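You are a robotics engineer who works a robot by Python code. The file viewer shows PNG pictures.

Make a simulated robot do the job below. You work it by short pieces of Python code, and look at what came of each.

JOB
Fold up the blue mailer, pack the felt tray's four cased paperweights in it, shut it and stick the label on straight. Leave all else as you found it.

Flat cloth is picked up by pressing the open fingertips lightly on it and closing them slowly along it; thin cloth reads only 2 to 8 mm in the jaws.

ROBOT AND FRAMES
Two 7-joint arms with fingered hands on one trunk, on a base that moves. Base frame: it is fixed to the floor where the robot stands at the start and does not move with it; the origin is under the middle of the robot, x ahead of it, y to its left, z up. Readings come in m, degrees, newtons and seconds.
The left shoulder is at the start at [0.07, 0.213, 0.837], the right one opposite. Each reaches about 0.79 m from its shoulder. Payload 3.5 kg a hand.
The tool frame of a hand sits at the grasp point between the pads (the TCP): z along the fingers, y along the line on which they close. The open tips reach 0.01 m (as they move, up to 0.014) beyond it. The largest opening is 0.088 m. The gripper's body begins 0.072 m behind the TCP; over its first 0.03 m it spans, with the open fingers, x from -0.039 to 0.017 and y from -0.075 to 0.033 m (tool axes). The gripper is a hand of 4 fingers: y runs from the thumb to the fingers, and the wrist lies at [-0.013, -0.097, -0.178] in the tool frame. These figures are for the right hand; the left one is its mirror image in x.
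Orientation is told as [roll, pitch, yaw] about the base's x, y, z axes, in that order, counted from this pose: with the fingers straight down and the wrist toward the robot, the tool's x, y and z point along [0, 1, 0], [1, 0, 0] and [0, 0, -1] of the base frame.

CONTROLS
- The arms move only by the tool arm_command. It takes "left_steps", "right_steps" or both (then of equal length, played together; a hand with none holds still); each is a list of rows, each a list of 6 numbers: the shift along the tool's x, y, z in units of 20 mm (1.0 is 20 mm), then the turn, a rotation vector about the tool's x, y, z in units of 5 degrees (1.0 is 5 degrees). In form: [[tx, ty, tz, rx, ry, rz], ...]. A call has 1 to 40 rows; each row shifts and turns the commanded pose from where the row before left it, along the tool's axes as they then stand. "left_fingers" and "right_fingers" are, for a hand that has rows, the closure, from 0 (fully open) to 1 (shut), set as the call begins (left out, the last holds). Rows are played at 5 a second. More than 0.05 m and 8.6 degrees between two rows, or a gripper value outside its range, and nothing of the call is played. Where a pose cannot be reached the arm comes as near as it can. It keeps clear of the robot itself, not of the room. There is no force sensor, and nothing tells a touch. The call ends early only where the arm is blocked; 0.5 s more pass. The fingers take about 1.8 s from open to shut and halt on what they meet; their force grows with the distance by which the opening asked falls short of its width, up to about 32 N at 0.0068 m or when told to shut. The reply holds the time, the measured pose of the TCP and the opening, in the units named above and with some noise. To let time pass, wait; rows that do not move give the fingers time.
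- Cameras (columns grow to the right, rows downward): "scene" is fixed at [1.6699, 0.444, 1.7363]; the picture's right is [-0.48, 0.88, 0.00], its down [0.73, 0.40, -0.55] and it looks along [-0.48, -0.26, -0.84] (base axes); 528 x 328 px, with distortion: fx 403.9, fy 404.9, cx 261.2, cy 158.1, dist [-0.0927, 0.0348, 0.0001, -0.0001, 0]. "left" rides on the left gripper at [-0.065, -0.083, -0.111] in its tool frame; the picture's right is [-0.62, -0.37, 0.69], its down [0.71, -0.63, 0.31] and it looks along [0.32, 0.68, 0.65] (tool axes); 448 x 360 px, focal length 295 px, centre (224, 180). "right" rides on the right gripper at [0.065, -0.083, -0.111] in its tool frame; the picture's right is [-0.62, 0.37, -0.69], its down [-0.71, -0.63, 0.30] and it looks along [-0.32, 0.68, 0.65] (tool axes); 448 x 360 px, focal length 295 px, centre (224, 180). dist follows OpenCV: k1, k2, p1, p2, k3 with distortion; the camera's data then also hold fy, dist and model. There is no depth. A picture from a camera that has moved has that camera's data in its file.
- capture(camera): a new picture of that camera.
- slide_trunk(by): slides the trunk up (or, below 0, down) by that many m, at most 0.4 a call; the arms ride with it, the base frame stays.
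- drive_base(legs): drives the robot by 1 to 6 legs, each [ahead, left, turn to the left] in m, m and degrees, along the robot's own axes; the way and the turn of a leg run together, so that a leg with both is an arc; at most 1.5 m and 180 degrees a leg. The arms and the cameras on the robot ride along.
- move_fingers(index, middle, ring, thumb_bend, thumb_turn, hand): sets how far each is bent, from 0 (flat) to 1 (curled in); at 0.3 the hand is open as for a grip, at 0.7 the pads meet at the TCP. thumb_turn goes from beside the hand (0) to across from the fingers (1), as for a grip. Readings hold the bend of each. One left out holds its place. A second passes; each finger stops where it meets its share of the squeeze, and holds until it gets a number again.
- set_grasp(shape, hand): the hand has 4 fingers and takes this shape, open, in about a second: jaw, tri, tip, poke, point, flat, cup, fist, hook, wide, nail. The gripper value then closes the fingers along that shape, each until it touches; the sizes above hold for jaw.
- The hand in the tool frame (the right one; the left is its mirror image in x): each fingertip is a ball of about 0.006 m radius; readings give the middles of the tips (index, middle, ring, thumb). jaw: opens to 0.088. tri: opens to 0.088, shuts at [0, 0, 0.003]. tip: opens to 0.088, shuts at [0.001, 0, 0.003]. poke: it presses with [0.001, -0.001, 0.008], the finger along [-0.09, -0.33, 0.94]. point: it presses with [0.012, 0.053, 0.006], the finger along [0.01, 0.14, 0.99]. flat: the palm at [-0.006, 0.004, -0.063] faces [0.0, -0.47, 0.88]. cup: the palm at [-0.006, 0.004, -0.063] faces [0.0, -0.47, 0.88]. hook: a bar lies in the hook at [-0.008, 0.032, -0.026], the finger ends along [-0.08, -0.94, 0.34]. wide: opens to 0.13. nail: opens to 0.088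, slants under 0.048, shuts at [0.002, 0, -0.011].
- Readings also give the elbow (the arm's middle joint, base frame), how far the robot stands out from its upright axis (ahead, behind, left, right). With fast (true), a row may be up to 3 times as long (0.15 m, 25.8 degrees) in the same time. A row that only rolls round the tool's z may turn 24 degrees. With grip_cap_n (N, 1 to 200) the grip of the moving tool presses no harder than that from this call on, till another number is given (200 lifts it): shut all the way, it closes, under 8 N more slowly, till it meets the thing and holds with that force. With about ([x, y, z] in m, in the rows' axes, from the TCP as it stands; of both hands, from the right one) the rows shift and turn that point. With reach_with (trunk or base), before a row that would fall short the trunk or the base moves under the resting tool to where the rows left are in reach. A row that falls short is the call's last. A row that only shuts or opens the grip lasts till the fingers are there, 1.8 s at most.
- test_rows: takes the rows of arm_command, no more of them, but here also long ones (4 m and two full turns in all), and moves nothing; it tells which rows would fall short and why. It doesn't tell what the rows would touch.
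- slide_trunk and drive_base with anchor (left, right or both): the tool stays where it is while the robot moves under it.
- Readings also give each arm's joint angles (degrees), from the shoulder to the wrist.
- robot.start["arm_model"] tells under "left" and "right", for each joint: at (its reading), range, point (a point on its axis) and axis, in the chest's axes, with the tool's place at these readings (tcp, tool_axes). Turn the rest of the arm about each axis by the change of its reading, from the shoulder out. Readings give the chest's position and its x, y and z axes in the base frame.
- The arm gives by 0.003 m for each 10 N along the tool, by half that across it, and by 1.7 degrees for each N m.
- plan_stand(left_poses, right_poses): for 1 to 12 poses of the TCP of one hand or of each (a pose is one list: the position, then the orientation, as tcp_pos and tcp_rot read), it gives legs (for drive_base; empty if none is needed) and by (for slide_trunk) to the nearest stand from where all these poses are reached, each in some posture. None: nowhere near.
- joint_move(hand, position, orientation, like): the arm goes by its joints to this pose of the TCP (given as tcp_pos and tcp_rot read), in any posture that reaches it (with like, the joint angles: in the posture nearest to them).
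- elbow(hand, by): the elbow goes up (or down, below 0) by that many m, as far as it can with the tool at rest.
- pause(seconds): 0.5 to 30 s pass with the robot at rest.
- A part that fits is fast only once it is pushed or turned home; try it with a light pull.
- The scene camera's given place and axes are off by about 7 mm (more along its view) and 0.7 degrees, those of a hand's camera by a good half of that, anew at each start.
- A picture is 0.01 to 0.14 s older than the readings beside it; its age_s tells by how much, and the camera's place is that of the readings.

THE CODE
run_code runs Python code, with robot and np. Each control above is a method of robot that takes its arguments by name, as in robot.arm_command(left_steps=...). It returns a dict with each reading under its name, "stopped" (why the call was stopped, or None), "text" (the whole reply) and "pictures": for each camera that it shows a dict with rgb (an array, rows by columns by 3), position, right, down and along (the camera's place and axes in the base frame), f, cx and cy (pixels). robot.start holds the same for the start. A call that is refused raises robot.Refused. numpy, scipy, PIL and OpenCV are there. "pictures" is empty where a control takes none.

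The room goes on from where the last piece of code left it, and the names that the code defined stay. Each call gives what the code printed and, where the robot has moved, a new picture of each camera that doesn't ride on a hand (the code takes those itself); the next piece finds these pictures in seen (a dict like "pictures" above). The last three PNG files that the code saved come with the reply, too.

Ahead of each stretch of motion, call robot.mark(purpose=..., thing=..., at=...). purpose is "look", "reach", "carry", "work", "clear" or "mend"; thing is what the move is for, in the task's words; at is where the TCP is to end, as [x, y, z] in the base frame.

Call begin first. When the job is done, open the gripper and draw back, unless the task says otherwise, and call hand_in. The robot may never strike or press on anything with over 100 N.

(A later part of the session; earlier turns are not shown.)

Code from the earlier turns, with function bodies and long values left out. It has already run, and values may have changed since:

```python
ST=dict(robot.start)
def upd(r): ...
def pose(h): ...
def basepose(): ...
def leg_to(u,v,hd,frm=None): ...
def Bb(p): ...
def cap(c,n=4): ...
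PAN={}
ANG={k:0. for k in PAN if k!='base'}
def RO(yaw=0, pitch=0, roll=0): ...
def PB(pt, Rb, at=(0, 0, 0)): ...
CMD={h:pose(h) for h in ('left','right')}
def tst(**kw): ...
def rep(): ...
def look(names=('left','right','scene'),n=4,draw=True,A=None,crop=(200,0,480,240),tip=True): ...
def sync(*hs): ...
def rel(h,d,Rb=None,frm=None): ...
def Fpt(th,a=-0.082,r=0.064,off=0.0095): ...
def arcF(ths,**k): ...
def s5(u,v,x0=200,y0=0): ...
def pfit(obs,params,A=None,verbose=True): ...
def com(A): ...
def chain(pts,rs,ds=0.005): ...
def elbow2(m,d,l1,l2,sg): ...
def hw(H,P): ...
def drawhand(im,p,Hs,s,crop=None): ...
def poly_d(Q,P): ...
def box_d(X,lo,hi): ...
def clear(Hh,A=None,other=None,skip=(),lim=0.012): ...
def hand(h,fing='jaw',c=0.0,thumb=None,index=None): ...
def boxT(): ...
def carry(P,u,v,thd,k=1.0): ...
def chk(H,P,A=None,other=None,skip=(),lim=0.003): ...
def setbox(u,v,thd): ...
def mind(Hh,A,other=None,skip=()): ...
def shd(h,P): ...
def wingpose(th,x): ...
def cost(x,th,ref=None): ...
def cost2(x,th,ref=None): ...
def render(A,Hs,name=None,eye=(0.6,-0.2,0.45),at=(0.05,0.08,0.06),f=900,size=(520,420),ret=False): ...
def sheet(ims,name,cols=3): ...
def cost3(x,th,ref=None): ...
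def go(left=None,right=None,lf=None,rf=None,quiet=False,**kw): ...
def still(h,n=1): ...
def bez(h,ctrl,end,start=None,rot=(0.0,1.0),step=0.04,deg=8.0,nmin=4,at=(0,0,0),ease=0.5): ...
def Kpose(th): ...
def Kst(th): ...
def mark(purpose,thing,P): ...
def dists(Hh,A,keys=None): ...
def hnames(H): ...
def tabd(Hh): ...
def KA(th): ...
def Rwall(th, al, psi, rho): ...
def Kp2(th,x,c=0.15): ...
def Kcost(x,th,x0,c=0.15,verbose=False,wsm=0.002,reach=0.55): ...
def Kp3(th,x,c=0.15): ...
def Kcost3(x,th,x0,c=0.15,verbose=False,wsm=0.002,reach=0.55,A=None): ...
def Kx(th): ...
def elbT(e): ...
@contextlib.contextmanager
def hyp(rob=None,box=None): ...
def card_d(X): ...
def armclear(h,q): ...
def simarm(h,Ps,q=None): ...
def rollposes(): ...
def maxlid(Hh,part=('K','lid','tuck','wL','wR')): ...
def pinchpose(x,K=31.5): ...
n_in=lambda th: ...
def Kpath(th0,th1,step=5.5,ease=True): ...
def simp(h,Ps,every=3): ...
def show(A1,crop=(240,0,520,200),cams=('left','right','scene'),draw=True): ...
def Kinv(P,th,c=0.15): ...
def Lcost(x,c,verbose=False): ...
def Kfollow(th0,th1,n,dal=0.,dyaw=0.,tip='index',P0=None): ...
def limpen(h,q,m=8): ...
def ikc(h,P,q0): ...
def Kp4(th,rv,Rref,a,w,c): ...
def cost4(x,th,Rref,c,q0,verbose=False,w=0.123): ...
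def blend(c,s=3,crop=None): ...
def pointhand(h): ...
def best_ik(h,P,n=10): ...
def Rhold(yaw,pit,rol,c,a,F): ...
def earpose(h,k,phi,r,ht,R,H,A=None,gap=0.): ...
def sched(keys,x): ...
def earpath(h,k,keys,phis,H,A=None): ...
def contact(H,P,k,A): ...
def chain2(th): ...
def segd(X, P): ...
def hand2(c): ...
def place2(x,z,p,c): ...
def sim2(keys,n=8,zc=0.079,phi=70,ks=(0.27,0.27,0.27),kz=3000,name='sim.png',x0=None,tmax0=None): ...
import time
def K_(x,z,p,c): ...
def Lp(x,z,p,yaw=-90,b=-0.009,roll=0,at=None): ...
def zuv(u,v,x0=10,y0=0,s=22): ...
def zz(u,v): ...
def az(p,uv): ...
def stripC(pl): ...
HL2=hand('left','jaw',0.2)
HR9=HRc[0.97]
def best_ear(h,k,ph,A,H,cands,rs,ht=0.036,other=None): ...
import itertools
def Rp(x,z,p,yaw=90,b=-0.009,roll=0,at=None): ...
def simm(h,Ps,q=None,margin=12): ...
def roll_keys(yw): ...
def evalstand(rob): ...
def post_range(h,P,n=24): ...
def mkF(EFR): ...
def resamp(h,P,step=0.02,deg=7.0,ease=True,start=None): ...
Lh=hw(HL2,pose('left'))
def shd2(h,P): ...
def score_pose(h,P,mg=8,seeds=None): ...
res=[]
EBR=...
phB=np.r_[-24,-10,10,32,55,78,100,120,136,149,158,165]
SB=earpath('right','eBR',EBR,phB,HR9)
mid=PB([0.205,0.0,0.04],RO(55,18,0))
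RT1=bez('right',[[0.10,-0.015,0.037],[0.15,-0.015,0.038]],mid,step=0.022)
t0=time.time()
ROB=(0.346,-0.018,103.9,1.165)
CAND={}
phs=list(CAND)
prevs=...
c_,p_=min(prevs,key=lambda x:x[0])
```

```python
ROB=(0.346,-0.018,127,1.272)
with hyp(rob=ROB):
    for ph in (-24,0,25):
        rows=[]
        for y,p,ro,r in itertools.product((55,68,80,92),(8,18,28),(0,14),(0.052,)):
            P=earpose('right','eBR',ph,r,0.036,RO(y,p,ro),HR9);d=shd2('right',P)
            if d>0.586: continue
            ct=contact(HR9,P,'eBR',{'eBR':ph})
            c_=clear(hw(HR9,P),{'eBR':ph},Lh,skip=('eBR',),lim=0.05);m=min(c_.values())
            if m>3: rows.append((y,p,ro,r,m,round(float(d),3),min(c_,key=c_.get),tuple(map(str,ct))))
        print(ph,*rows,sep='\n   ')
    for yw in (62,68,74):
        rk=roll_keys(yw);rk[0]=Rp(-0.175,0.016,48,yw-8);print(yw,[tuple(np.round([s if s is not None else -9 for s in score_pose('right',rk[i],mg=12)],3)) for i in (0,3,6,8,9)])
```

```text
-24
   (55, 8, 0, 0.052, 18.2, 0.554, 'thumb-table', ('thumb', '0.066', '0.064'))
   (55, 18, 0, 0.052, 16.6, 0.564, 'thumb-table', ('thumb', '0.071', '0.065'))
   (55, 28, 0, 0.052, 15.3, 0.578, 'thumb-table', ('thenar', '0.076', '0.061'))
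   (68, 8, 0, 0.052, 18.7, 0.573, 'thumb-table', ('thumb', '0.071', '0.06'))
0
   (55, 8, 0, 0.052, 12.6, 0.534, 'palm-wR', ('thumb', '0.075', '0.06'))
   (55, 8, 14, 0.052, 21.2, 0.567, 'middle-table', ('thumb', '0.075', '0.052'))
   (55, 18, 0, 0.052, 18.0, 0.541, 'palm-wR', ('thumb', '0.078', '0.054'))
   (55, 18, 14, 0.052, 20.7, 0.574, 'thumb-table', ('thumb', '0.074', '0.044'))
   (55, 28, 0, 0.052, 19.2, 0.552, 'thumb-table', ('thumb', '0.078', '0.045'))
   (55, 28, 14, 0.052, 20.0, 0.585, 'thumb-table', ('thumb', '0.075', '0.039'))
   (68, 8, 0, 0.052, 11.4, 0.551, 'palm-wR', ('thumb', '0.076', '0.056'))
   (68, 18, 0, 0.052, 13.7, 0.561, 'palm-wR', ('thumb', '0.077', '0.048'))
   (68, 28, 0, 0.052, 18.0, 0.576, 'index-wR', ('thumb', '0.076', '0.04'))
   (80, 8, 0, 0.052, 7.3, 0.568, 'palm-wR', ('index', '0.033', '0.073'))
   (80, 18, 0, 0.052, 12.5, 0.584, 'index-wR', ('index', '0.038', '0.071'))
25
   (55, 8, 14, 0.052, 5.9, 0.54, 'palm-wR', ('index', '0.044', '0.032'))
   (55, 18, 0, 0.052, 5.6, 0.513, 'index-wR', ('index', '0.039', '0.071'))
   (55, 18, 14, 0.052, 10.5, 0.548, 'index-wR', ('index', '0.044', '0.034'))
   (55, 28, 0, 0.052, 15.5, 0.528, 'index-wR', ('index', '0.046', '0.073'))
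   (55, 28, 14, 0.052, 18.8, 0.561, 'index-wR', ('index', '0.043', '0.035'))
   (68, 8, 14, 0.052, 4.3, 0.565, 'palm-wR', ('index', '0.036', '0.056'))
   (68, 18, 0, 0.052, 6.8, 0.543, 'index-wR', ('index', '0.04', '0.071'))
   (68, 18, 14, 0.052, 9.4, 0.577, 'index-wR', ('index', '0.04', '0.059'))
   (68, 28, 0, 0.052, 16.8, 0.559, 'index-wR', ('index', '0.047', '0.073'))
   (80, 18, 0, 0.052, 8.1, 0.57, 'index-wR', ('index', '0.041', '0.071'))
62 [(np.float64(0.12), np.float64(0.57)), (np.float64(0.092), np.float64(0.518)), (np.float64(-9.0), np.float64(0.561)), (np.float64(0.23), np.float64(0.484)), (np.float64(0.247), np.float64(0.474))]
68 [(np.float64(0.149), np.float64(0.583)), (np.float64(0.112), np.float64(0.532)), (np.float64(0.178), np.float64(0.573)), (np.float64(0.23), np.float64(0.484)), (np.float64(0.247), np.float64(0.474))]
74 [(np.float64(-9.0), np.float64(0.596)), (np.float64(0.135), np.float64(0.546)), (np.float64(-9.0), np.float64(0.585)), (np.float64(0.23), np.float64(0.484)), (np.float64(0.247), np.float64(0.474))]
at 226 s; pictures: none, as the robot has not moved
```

```python
import inspect
names=['upd','pose','sync','tips','rep','go','still','tst','mark','RO','PB','rel','path','then','interp','resamp','bez','carry','rigid','Bw','Bb','boxT','setbox','rebase','hyp','ptf','ppt','cap','show','look','overlay','efit','pfit','s3','s5','proj','ray','onz','onplane','tri','planeview','topB','topT','zoom','sheet','hand','hw','clear','chk','dists','contact','render','fk','ik','simq','simarm','simp','simm','postures','best_ik','post_range','score_pose','armclear','chestT','shd2','earpose','earpath','sched','Lp','Rp','roll_keys','sim2','basepose','leg_to']
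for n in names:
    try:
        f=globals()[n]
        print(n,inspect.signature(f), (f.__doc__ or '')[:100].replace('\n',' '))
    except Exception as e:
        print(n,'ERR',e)
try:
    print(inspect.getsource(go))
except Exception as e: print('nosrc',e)
print(ANG); print(PAN.keys()); print(boxT()); print(basepose())
```

```text
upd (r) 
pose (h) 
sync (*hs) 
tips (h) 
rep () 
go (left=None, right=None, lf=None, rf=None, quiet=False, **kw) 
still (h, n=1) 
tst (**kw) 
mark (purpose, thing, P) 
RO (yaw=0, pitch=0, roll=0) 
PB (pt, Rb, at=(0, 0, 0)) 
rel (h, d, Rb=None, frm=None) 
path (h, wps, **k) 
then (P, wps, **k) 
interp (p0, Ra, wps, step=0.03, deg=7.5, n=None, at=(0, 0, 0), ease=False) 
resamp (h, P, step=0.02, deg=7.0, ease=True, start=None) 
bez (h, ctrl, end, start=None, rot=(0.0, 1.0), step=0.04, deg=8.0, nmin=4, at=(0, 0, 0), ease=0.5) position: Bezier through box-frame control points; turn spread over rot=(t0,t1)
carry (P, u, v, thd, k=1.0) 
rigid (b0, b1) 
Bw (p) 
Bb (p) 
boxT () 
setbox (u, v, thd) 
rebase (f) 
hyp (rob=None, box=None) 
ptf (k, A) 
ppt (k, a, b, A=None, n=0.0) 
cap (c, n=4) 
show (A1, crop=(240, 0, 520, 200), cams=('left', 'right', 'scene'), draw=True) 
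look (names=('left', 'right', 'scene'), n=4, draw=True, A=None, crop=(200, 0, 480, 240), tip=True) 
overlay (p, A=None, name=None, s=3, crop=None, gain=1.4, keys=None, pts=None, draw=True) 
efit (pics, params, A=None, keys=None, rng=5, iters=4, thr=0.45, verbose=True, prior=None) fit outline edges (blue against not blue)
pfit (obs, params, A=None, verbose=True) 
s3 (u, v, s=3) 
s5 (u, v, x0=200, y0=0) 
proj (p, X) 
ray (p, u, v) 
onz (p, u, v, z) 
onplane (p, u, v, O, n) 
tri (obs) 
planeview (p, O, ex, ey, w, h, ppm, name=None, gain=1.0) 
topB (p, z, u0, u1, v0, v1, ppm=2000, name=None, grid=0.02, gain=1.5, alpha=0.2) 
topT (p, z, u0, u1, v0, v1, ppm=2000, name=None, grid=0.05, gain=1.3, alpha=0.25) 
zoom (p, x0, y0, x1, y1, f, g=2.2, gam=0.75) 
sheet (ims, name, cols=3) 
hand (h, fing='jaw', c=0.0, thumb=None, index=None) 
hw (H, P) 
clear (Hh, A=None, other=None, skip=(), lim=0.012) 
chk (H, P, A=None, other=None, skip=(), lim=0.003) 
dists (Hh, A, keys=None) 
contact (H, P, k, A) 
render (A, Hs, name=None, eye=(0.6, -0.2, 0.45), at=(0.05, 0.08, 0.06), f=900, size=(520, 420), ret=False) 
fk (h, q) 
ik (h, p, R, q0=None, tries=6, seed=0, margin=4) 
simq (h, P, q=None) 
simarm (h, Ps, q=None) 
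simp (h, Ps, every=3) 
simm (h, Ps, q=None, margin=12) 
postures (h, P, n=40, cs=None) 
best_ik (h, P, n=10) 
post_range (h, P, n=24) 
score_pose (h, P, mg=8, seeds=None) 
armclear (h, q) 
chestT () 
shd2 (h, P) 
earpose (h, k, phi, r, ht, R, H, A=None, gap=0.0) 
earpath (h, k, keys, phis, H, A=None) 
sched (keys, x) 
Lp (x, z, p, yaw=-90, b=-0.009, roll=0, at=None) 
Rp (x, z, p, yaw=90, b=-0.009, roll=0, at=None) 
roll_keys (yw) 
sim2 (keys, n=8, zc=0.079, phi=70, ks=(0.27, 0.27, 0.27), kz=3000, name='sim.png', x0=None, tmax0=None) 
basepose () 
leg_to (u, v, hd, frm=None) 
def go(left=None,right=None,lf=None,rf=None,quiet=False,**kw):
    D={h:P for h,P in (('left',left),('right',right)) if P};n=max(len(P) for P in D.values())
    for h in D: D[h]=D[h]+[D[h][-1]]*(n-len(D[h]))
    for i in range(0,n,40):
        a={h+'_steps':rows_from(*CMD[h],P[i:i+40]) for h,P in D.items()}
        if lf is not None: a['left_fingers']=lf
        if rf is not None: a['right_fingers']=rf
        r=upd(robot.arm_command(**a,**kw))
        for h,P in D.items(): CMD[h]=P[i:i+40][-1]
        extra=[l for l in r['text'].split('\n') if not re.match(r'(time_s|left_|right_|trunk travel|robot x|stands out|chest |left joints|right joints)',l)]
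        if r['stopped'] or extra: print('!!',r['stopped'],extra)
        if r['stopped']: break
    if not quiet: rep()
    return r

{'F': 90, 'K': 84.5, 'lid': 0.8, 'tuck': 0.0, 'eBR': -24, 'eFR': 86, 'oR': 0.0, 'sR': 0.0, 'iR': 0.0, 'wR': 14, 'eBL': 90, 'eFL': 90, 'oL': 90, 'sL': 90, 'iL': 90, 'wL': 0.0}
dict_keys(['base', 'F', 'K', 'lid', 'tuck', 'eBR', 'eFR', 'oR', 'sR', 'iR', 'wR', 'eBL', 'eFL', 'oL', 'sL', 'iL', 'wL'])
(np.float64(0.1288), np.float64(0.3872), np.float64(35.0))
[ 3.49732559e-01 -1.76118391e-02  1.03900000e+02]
at 226 s; pictures: none, as the robot has not moved
```

```python
V=look(crop=(240,0,520,200)); rep()
```

```text
left tcp [-0.0437 -0.0097  0.0141] err mm [ 2.3 -0.9 10.6] deg [ 0.3 -0.6 -0.1] gap 0.0698 bend [0.39, 0.4, 0.38, 0.38, 0.98] 
   tips [[-3.8, -18.0, 11.3], [-4.2, -4.0, 11.4], [0.4, 9.8, 14.1], [-85.7, -5.7, 10.6]] q [83.1, 37.1, 35.5, 91.3, -3.9, -6.5, -110.8] elbow [-0.29 -0.03  0.44]
right tcp [0.2034 0.0005 0.0377] err mm [-1.6  0.5 -2.3] deg [-0.2  0.1  0.2] gap 0.0031 bend [0.69, 0.69, 0.68, 0.68, 1.0] 
   tips [[194.6, 1.3, 36.8], [202.6, 12.3, 36.7], [209.5, 24.4, 38.4], [208.9, -3.8, 33.1]] q [77.2, 10.2, 5.6, 52.3, -53.8, -13.1, -68.5] elbow [ 0.32 -0.23  0.4 ]
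t 226.4 chest z 1.273
at 226 s; pictures: left.png, right.png, scene.png
```

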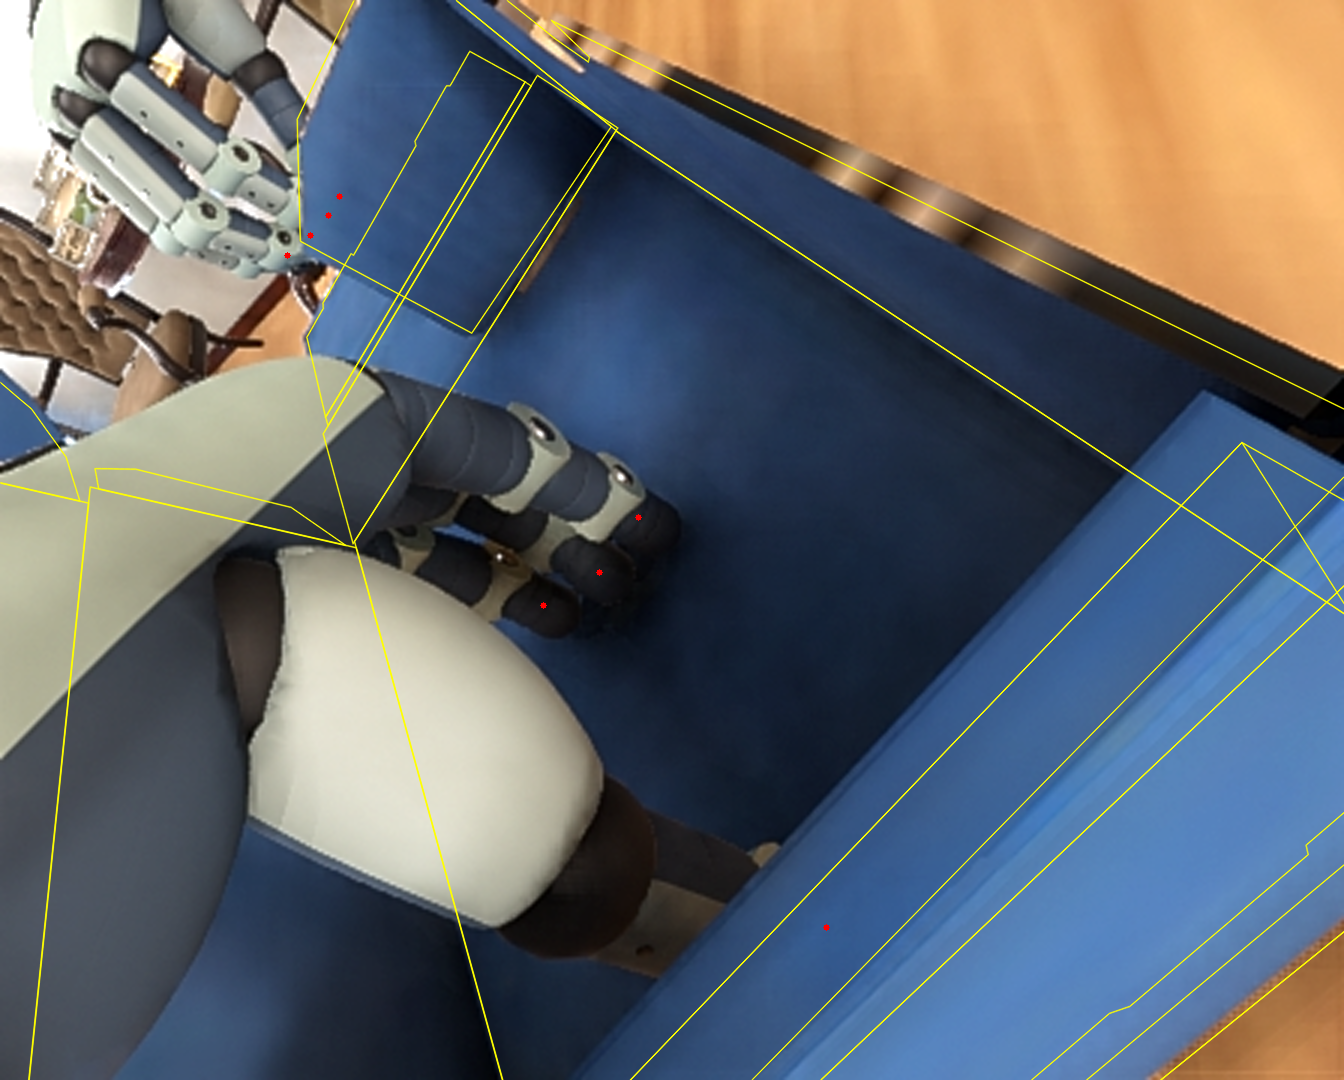

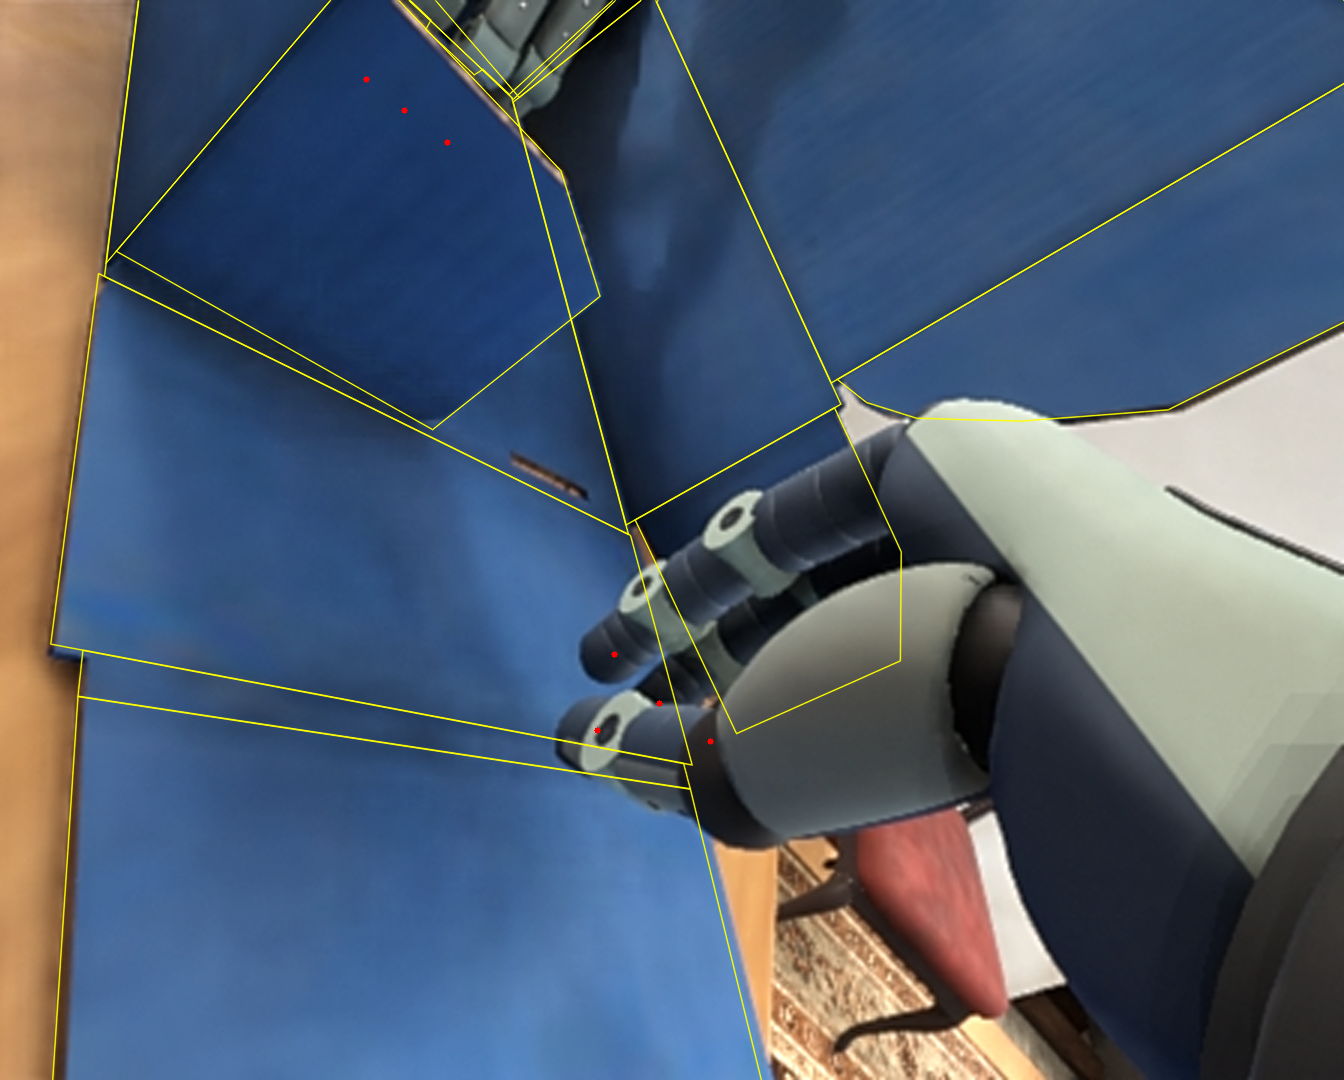

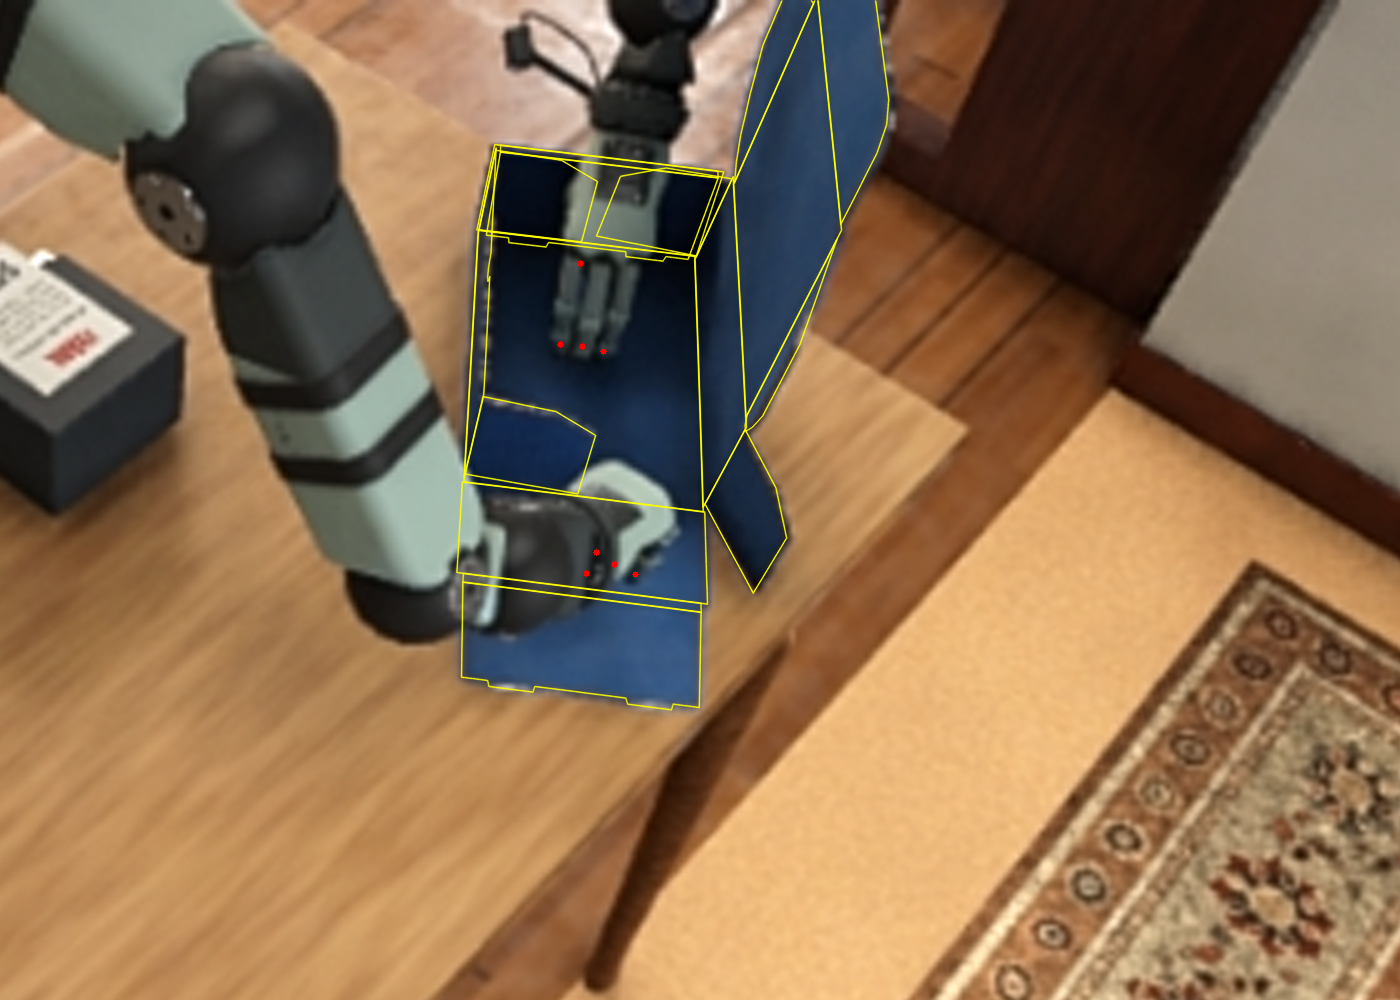

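```python
with hyp(rob=(0.350,-0.018,127,1.225)):
    for h in ('left','right'): print(h,shd2(h,CMD[h]),best_ik(h,CMD[h]))
    print('left tilt pose',shd2('left',PB([-0.165,-0.004,0.08],RO(-90,0,0))),best_ik('left',PB([-0.165,-0.004,0.08],RO(-90,0,0))))
    for yw in (75,82,90):
        print(yw,[round(shd2('right',P),3) for P in roll_keys(yw)])
    keysB=[(-24,62,12,0,0.052,0.036),(0,62,20,0,0.052,0.036),(30,55,28,0,0.052,0.036),(60,55,28,0,0.052,0.036),(90,55,28,0,0.052,0.036),(110,55,28,0,0.052,0.036),(125,70,28,0,0.052,0.036),(165,70,28,0,0.052,0.036)]
    phis=[-24,-12,0,15,30,45,60,75,90,105,120,135,150,165]
    E=earpath('right','eBR',keysB,phis,HR9)
    for ph,P in zip(phis,E): print(ph,Bb(P[0]).round(3),round(shd2('right',P),3),clear(hw(HR9,P),{'eBR':ph},other=hw(HL2,pose('left')),lim=0.006))
```

```text
left 0.5042979353284195 (39, array([  71.,   16.,   75.,   71.,   37.,  -14., -131.]), array([-0.33, -0.13,  0.34]))
right 0.44380561116582196 (50, array([  66.,   70.,   67.,   94.,   -2.,  -19., -118.]), array([ 0.42, -0.26,  0.39]))
left tilt pose 0.44860006735221136 (38, array([108.,  15.,  14.,  92., -20., -22., -94.]), array([-0.34, -0.12,  0.51]))
75 [np.float64(0.551), np.float64(0.53), np.float64(0.523), np.float64(0.518), np.float64(0.517), np.float64(0.539), np.float64(0.551), np.float64(0.521), np.float64(0.46), np.float64(0.45)]
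82 [np.float64(0.566), np.float64(0.546), np.float64(0.54), np.float64(0.535), np.float64(0.534), np.float64(0.554), np.float64(0.566), np.float64(0.538), np.float64(0.46), np.float64(0.45)]
90 [np.float64(0.584), np.float64(0.564), np.float64(0.559), np.float64(0.554), np.float64(0.552), np.float64(0.572), np.float64(0.583), np.float64(0.557), np.float64(0.46), np.float64(0.45)]
-24 [0.148 0.134 0.032] 0.546 {'thumb-eBR': -0.1, 'thenar-eBR': 2.8}
-12 [0.16  0.121 0.033] 0.539 {'thumb-eBR': -0.3, 'thenar-eBR': 4.1}
0 [0.167 0.101 0.035] 0.528 {'thumb-eBR': -0.3}
15 [0.17  0.081 0.037] 0.509 {'index-eBR': -0.1, 'thumb-eBR': 0.2}
30 [0.169 0.069 0.038] 0.495 {'index-eBR': -0.4}
45 [0.166 0.057 0.039] 0.485 {'index-eBR': -0.1}
60 [0.159 0.045 0.04 ] 0.474 {'index-eBR': -0.4}
75 [0.149 0.035 0.041] 0.463 {'index-eBR': -0.1}
90 [0.136 0.028 0.042] 0.454 {'index-eBR': -0.4}
105 [0.121 0.024 0.042] 0.447 {'index-eBR': -0.5, 'middle-eBR': 3.3}
120 [0.107 0.025 0.042] 0.467 {'index-eBR': 1.6, 'middle-eBR': -0.4, 'ring-eBR': 0.7}
135 [0.096 0.025 0.042] 0.476 {'middle-eBR': 3.7, 'ring-eBR': -0.1}
150 [0.085 0.029 0.042] 0.477 {'ring-eBR': -0.1}
165 [0.073 0.036 0.041] 0.481 {'ring-eBR': -0.3}
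at 226 s; pictures: none, as the robot has not moved
```

```python
mark('reach','back right ear of the blue mailer',E[0])
b0=ST['robot x, y, heading']
leg=leg_to(0.350,-0.020,127);print(leg)
r=upd(robot.drive_base(legs=[leg],anchor='both'));print(r['stopped'],r['text'][:600]);rep();print(basepose())
```

```text
[-0.0022867972862788233, 0.0007901003517652681, 23.099999999999994]
None time_s: 230.5
left_tcp_pos: [0.6243, 0.2464, 0.792]
left_tcp_rot: [0.4, -0.5, 15.4]
left_finger_gap: 0.0672
left_shape: jaw
left_bend: [0.38, 0.39, 0.38, 0.4, 0.99]
left_fingertips: [[-0.0053, 0.0408, 0.0029], [0.0089, 0.0401, 0.0022], [0.0234, 0.0422, 0.0006], [-0.0003, -0.0402, 0.0029]]
left_joint angles: [79.8, 5.4, 40.0, 67.4, 2.7, -21.6, -107.5]
left_elbow: [0.4322, 0.0626, 1.1958]
right_tcp_pos: [0.8521, 0.3419, 0.8163]
right_tcp_rot: [0.1, -18.3, 165.8]
right_finger_gap: 0.0031
right_shape: jaw
right_bend: [0.69, 0.69, 0.68, 0.68, 1.0]
right_fingertips: [[0.0044, 0.007, 0.0032], [-0.009
left tcp [-0.0439 -0.0091  0.013 ] err mm [ 2.1 -0.3  9.5] deg [ 0.4 -0.5  0. ] gap 0.0672 bend [0.38, 0.39, 0.38, 0.4, 0.99] 
   tips [[-3.7, -17.9, 10.4], [-3.1, -3.7, 11.2], [0.2, 10.5, 12.9], [-83.9, -5.9, 9.7]] q [79.8, 5.4, 40.0, 67.4, 2.7, -21.6, -107.5] elbow [-0.29 -0.11  0.42]
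right tcp [0.2029 0.001  0.0373] err mm [-2.1  1.  -2.7] deg [0.1 0.3 0.4] gap 0.0031 bend [0.69, 0.69, 0.68, 0.68, 1.0] 
   tips [[194.1, 1.7, 36.5], [202.1, 12.8, 36.4], [208.9, 24.9, 38.1], [208.5, -3.3, 32.7]] q [82.9, 35.2, -4.5, 76.0, -63.8, -1.8, -81.5] elbow [ 0.32 -0.14  0.43]
t 230.5 chest z 1.2689
[ 3.50404167e-01 -2.17770453e-02  1.27100000e+02]
at 231 s; pictures: scene
```

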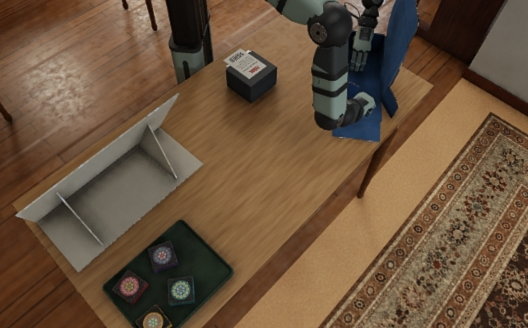

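```python
r=upd(robot.slide_trunk(by=-0.045,anchor='both'));print(r['stopped']);rep()
V=look(crop=(240,0,520,200))
```

```text
None
left tcp [-0.044  -0.0077  0.0133] err mm [2.  1.2 9.8] deg [ 0.3 -0.6  0. ] gap 0.0693 bend [0.38, 0.38, 0.38, 0.39, 0.98] 
   tips [[-3.8, -16.5, 10.8], [-2.1, -2.3, 11.1], [0.1, 12.0, 13.3], [-85.1, -4.0, 11.2]] q [87.4, 8.1, 41.3, 76.9, 4.6, -19.6, -105.2] elbow [-0.3  -0.11  0.41]
right tcp [0.2031 0.0009 0.0382] err mm [-1.9  0.9 -1.8] deg [0.1 0.3 0.3] gap 0.0031 bend [0.69, 0.69, 0.68, 0.68, 1.0] 
   tips [[194.3, 1.7, 37.4], [202.3, 12.7, 37.3], [209.1, 24.9, 39.0], [208.6, -3.4, 33.6]] q [93.9, 35.3, -10.6, 86.6, -63.8, -2.1, -83.6] elbow [ 0.32 -0.14  0.44]
t 231.8 chest z 1.2264
at 232 s; pictures: scene, left.png, right.png, scene.png
```

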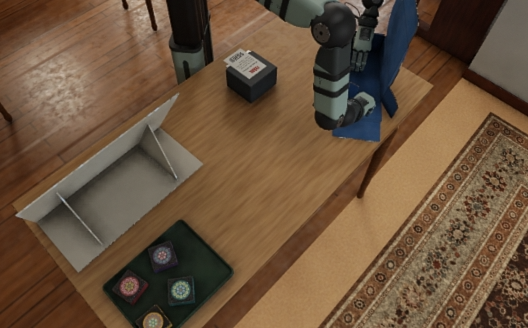

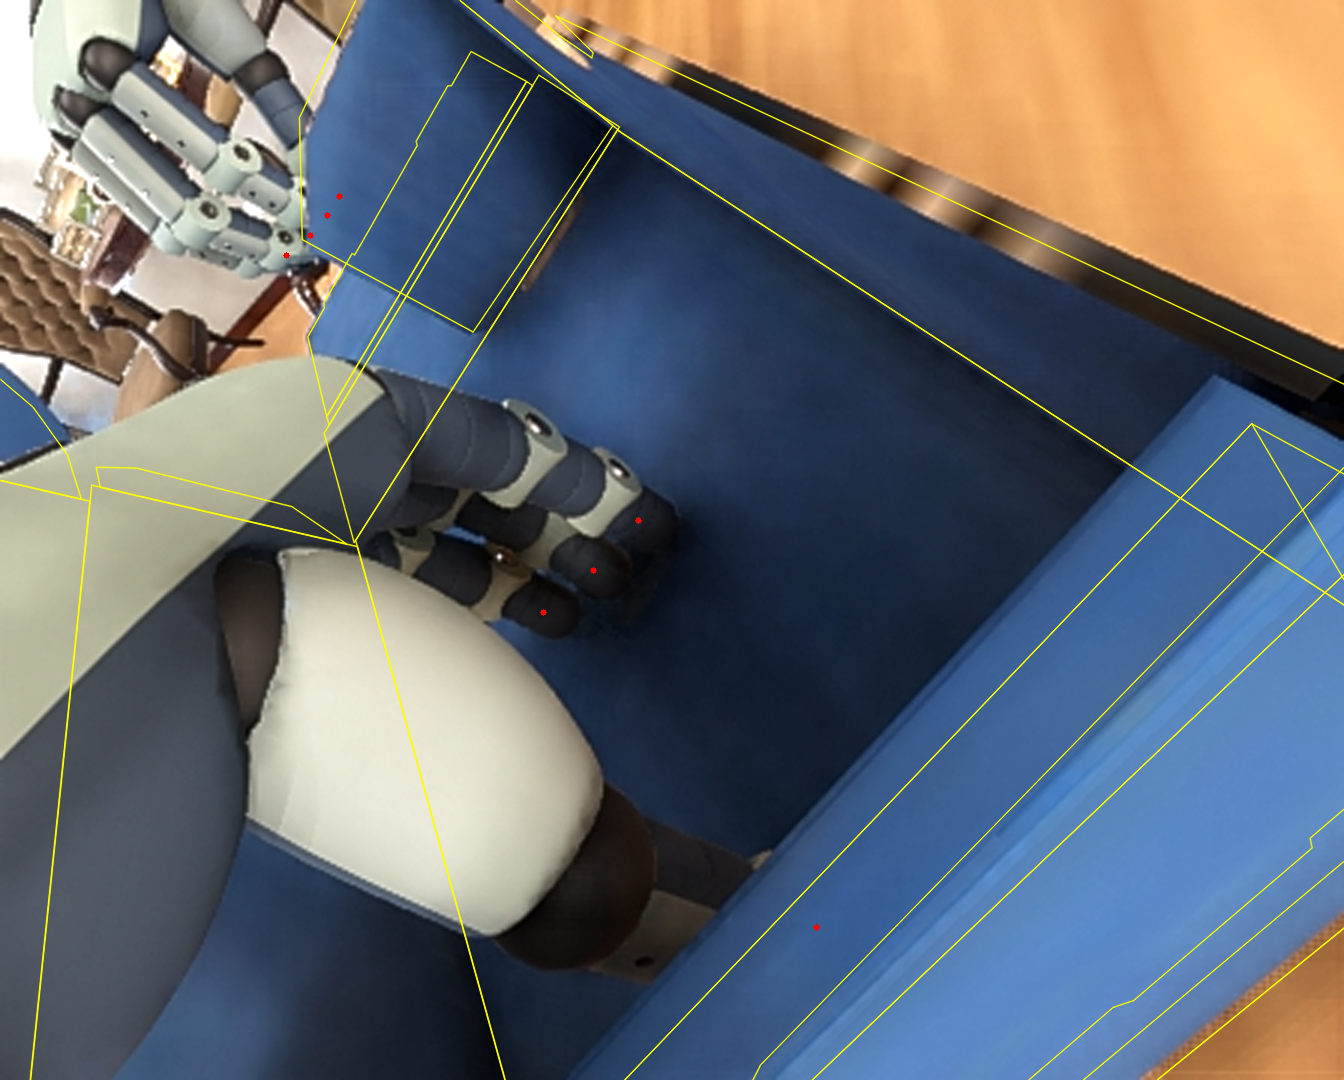

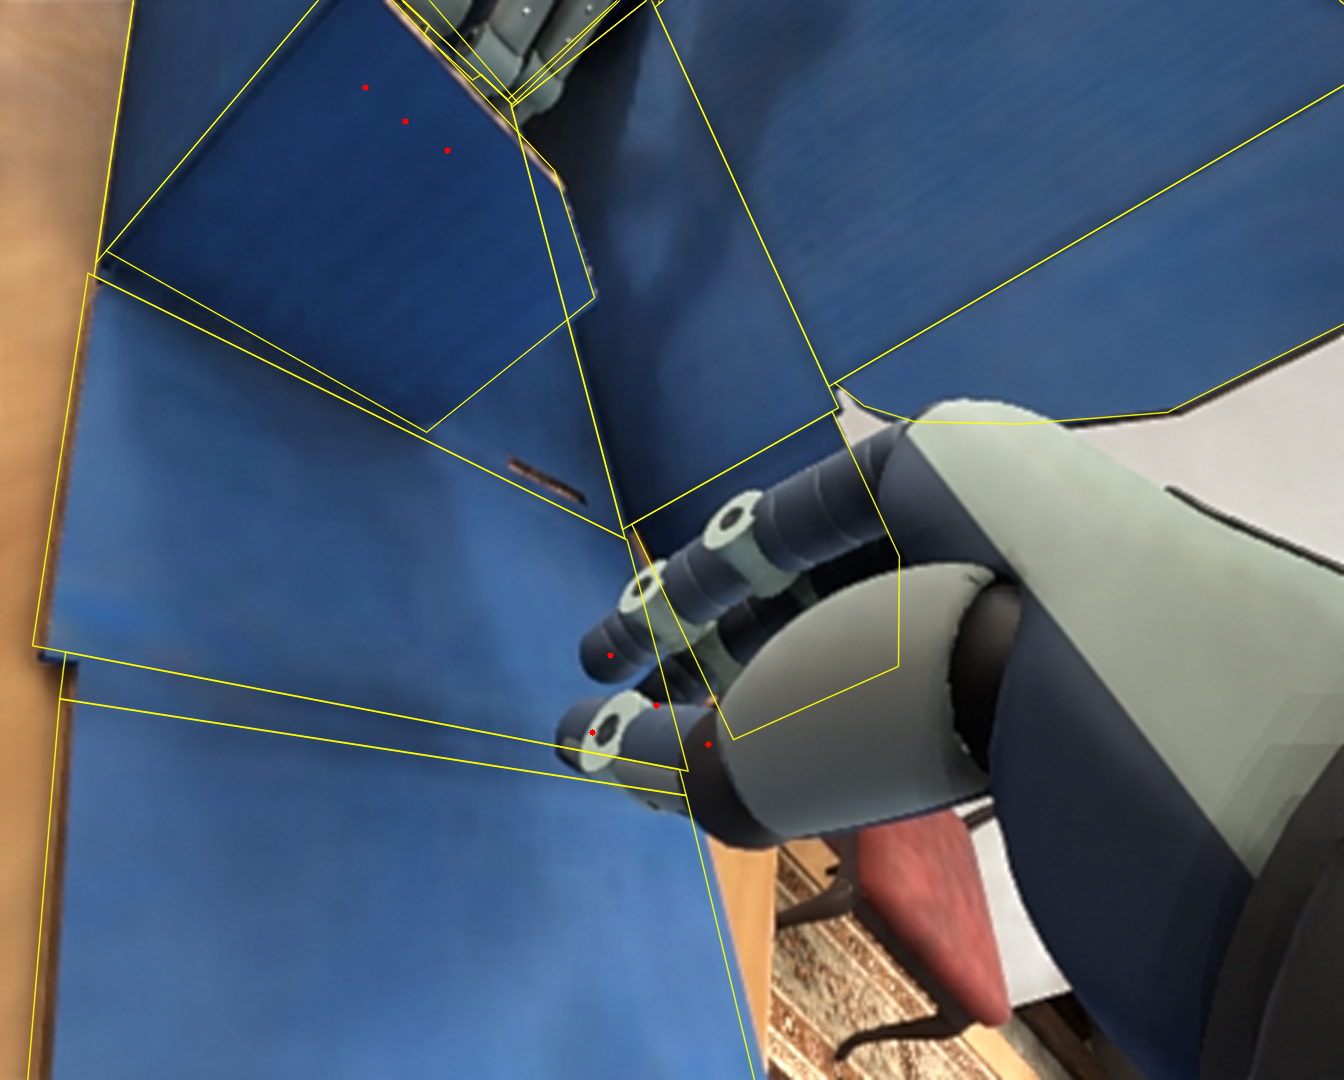

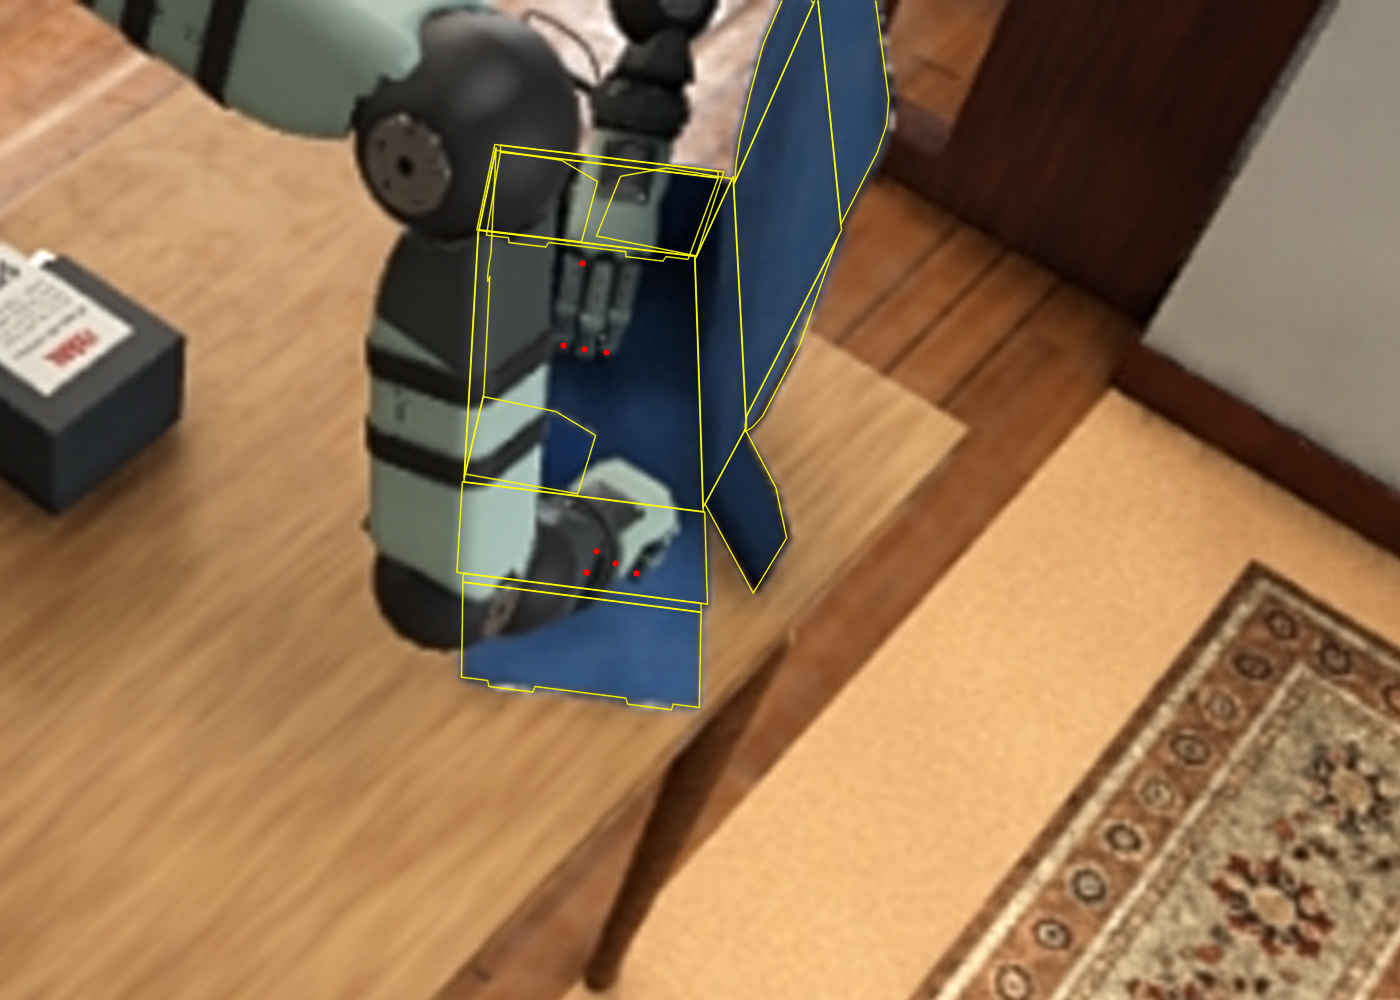

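```python
sync('right')
keysB=[(-24,62,14,0,0.066,0.036),(0,62,20,0,0.058,0.036),(30,55,28,0,0.052,0.036),(60,55,28,0,0.052,0.036),(90,55,28,0,0.052,0.036),(110,55,28,0,0.052,0.036),(125,70,28,0,0.052,0.036),(165,70,28,0,0.052,0.036)]
phis=[-24,-12,0,15,30,45,60,75,90,105,120,135,150,165]
E=earpath('right','eBR',keysB,phis,HR9)
LH=hw(HL2,pose('left'))
for ph,P in zip(phis,E): print(ph,Bb(P[0]).round(3),round(shd2('right',P),3),clear(hw(HR9,P),{'eBR':ph},other=LH,lim=0.012))
S0=rel('right',[-0.002,0.010,0],frm=E[0])
A1=bez('right',[(0.245,0.04,0.038),(0.255,0.165,0.036),(0.19,0.15,0.035)],S0,step=0.035)
print(len(A1),[Bb(p[0]).round(3).tolist() for p in A1])
print(chk(HR9,resamp('right',A1,step=0.005),other=LH,lim=0.012))
print([round(shd2('right',p),3) for p in A1])
SW=resamp('right',E,step=0.016,start=S0);print(len(SW))
tst(right=A1+SW)
sheet([render({'eBR':ph},[hw(HR9,P),LH],eye=(0.5,0.35,0.4),at=(0.12,0.06,0.06)) for ph,P in ((-24,S0),(15,E[3]),(165,E[-1]))],'r.png')
```

```text
-24 [0.167 0.126 0.033] 0.544 {'thumb-eBR': -0.2}
-12 [0.172 0.112 0.034] 0.536 {'index-eBR': 10.7, 'thumb-eBR': -0.0}
0 [0.173 0.097 0.035] 0.526 {'index-eBR': 4.5, 'thumb-eBR': -0.1}
15 [0.172 0.081 0.037] 0.51 {'index-eBR': -0.1, 'thumb-eBR': 1.4}
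30 [0.169 0.069 0.038] 0.496 {'index-eBR': -0.4, 'thumb-eBR': 6.4}
45 [0.166 0.057 0.039] 0.486 {'index-eBR': -0.1}
60 [0.159 0.045 0.04 ] 0.474 {'index-eBR': -0.4, 'middle-eBR': 11.7}
75 [0.149 0.035 0.041] 0.464 {'index-eBR': -0.1, 'middle-eBR': 10.0}
90 [0.136 0.028 0.042] 0.454 {'index-eBR': -0.4, 'middle-eBR': 6.8}
105 [0.121 0.024 0.042] 0.448 {'index-eBR': -0.5, 'middle-eBR': 3.3, 'ring-eBR': 10.0}
120 [0.107 0.025 0.042] 0.467 {'index-eBR': 1.6, 'middle-eBR': -0.4, 'ring-eBR': 0.7, 'thumb-eFR': 11.9}
135 [0.096 0.025 0.042] 0.477 {'index-eBR': 10.1, 'middle-eBR': 3.7, 'ring-eBR': -0.1, 'thumb-eFR': 10.3}
150 [0.085 0.029 0.042] 0.477 {'middle-eBR': 7.1, 'ring-eBR': -0.1, 'thumb-eFR': 10.2, 'thenar-eFR': 10.5}
165 [0.073 0.036 0.041] 0.482 {'ring-K': 11.2, 'ring-lid': 11.3, 'middle-eBR': 9.7, 'ring-eBR': -0.3}
8 [[0.212, 0.012, 0.038], [0.225, 0.037, 0.038], [0.232, 0.065, 0.037], [0.233, 0.094, 0.037], [0.226, 0.121, 0.036], [0.206, 0.141, 0.035], [0.178, 0.142, 0.034], [0.165, 0.136, 0.033]]
{'thumb-eBR': (6.2, 47)}
[np.float64(0.458), np.float64(0.482), np.float64(0.507), np.float64(0.53), np.float64(0.552), np.float64(0.564), np.float64(0.559), np.float64(0.552)]
16
every row is in reach
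at 232 s; pictures: scene, r.png
```

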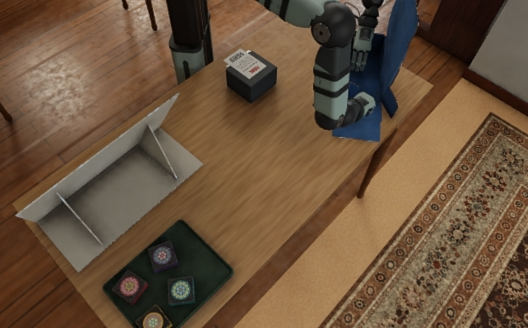

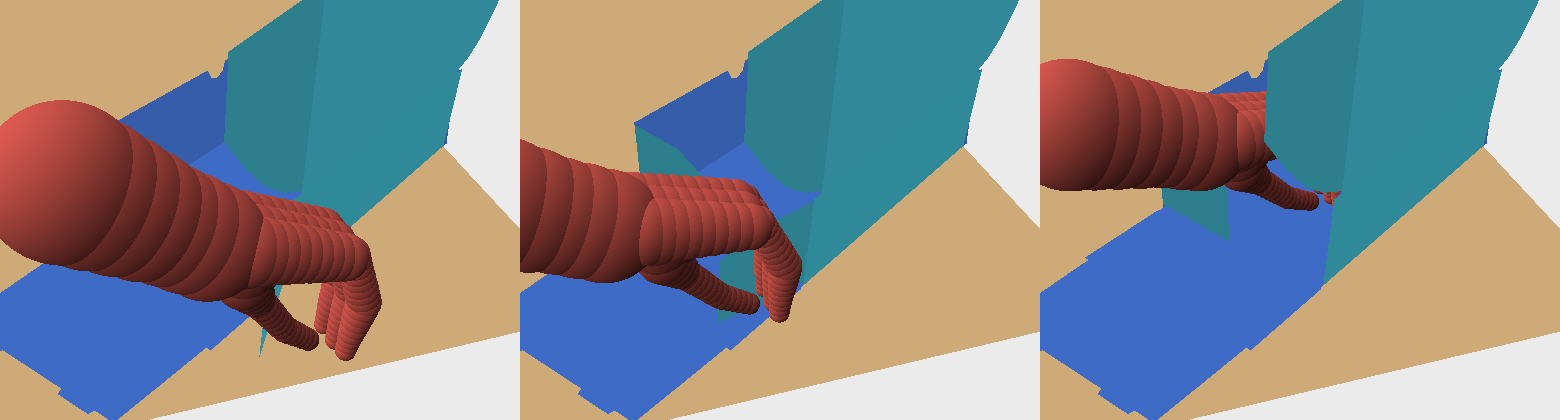

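```python
mark('reach','back right ear of the blue mailer',A1)
go(right=A1)
V=look(names=('right','scene'),crop=(300,0,480,180))
```

```text
left tcp [-0.044  -0.0081  0.0133] err mm [1.9 0.7 9.8] deg [ 0.4 -0.6 -0.1] gap 0.0693 bend [0.38, 0.38, 0.38, 0.39, 0.98] 
   tips [[-3.8, -17.0, 10.8], [-2.3, -2.2, 9.8], [0.1, 11.5, 13.3], [-85.1, -4.3, 11.2]] q [87.4, 8.1, 41.3, 77.0, 4.5, -19.6, -105.3] elbow [-0.3  -0.11  0.41]
right tcp [0.1656 0.1361 0.0342] err mm [ 1.  -0.1  1.6] deg [-0.  -0.1  0. ] gap 0.0031 bend [0.69, 0.69, 0.68, 0.68, 1.0] 
   tips [[156.8, 135.8, 32.8], [163.5, 147.6, 32.7], [168.7, 160.6, 34.4], [171.9, 132.3, 30.1]] q [77.8, 24.3, 2.8, 36.8, -58.0, -20.0, -51.7] elbow [ 0.27 -0.12  0.36]
t 234.6 chest z 1.2265
at 235 s; pictures: scene, right.png, scene.png
```

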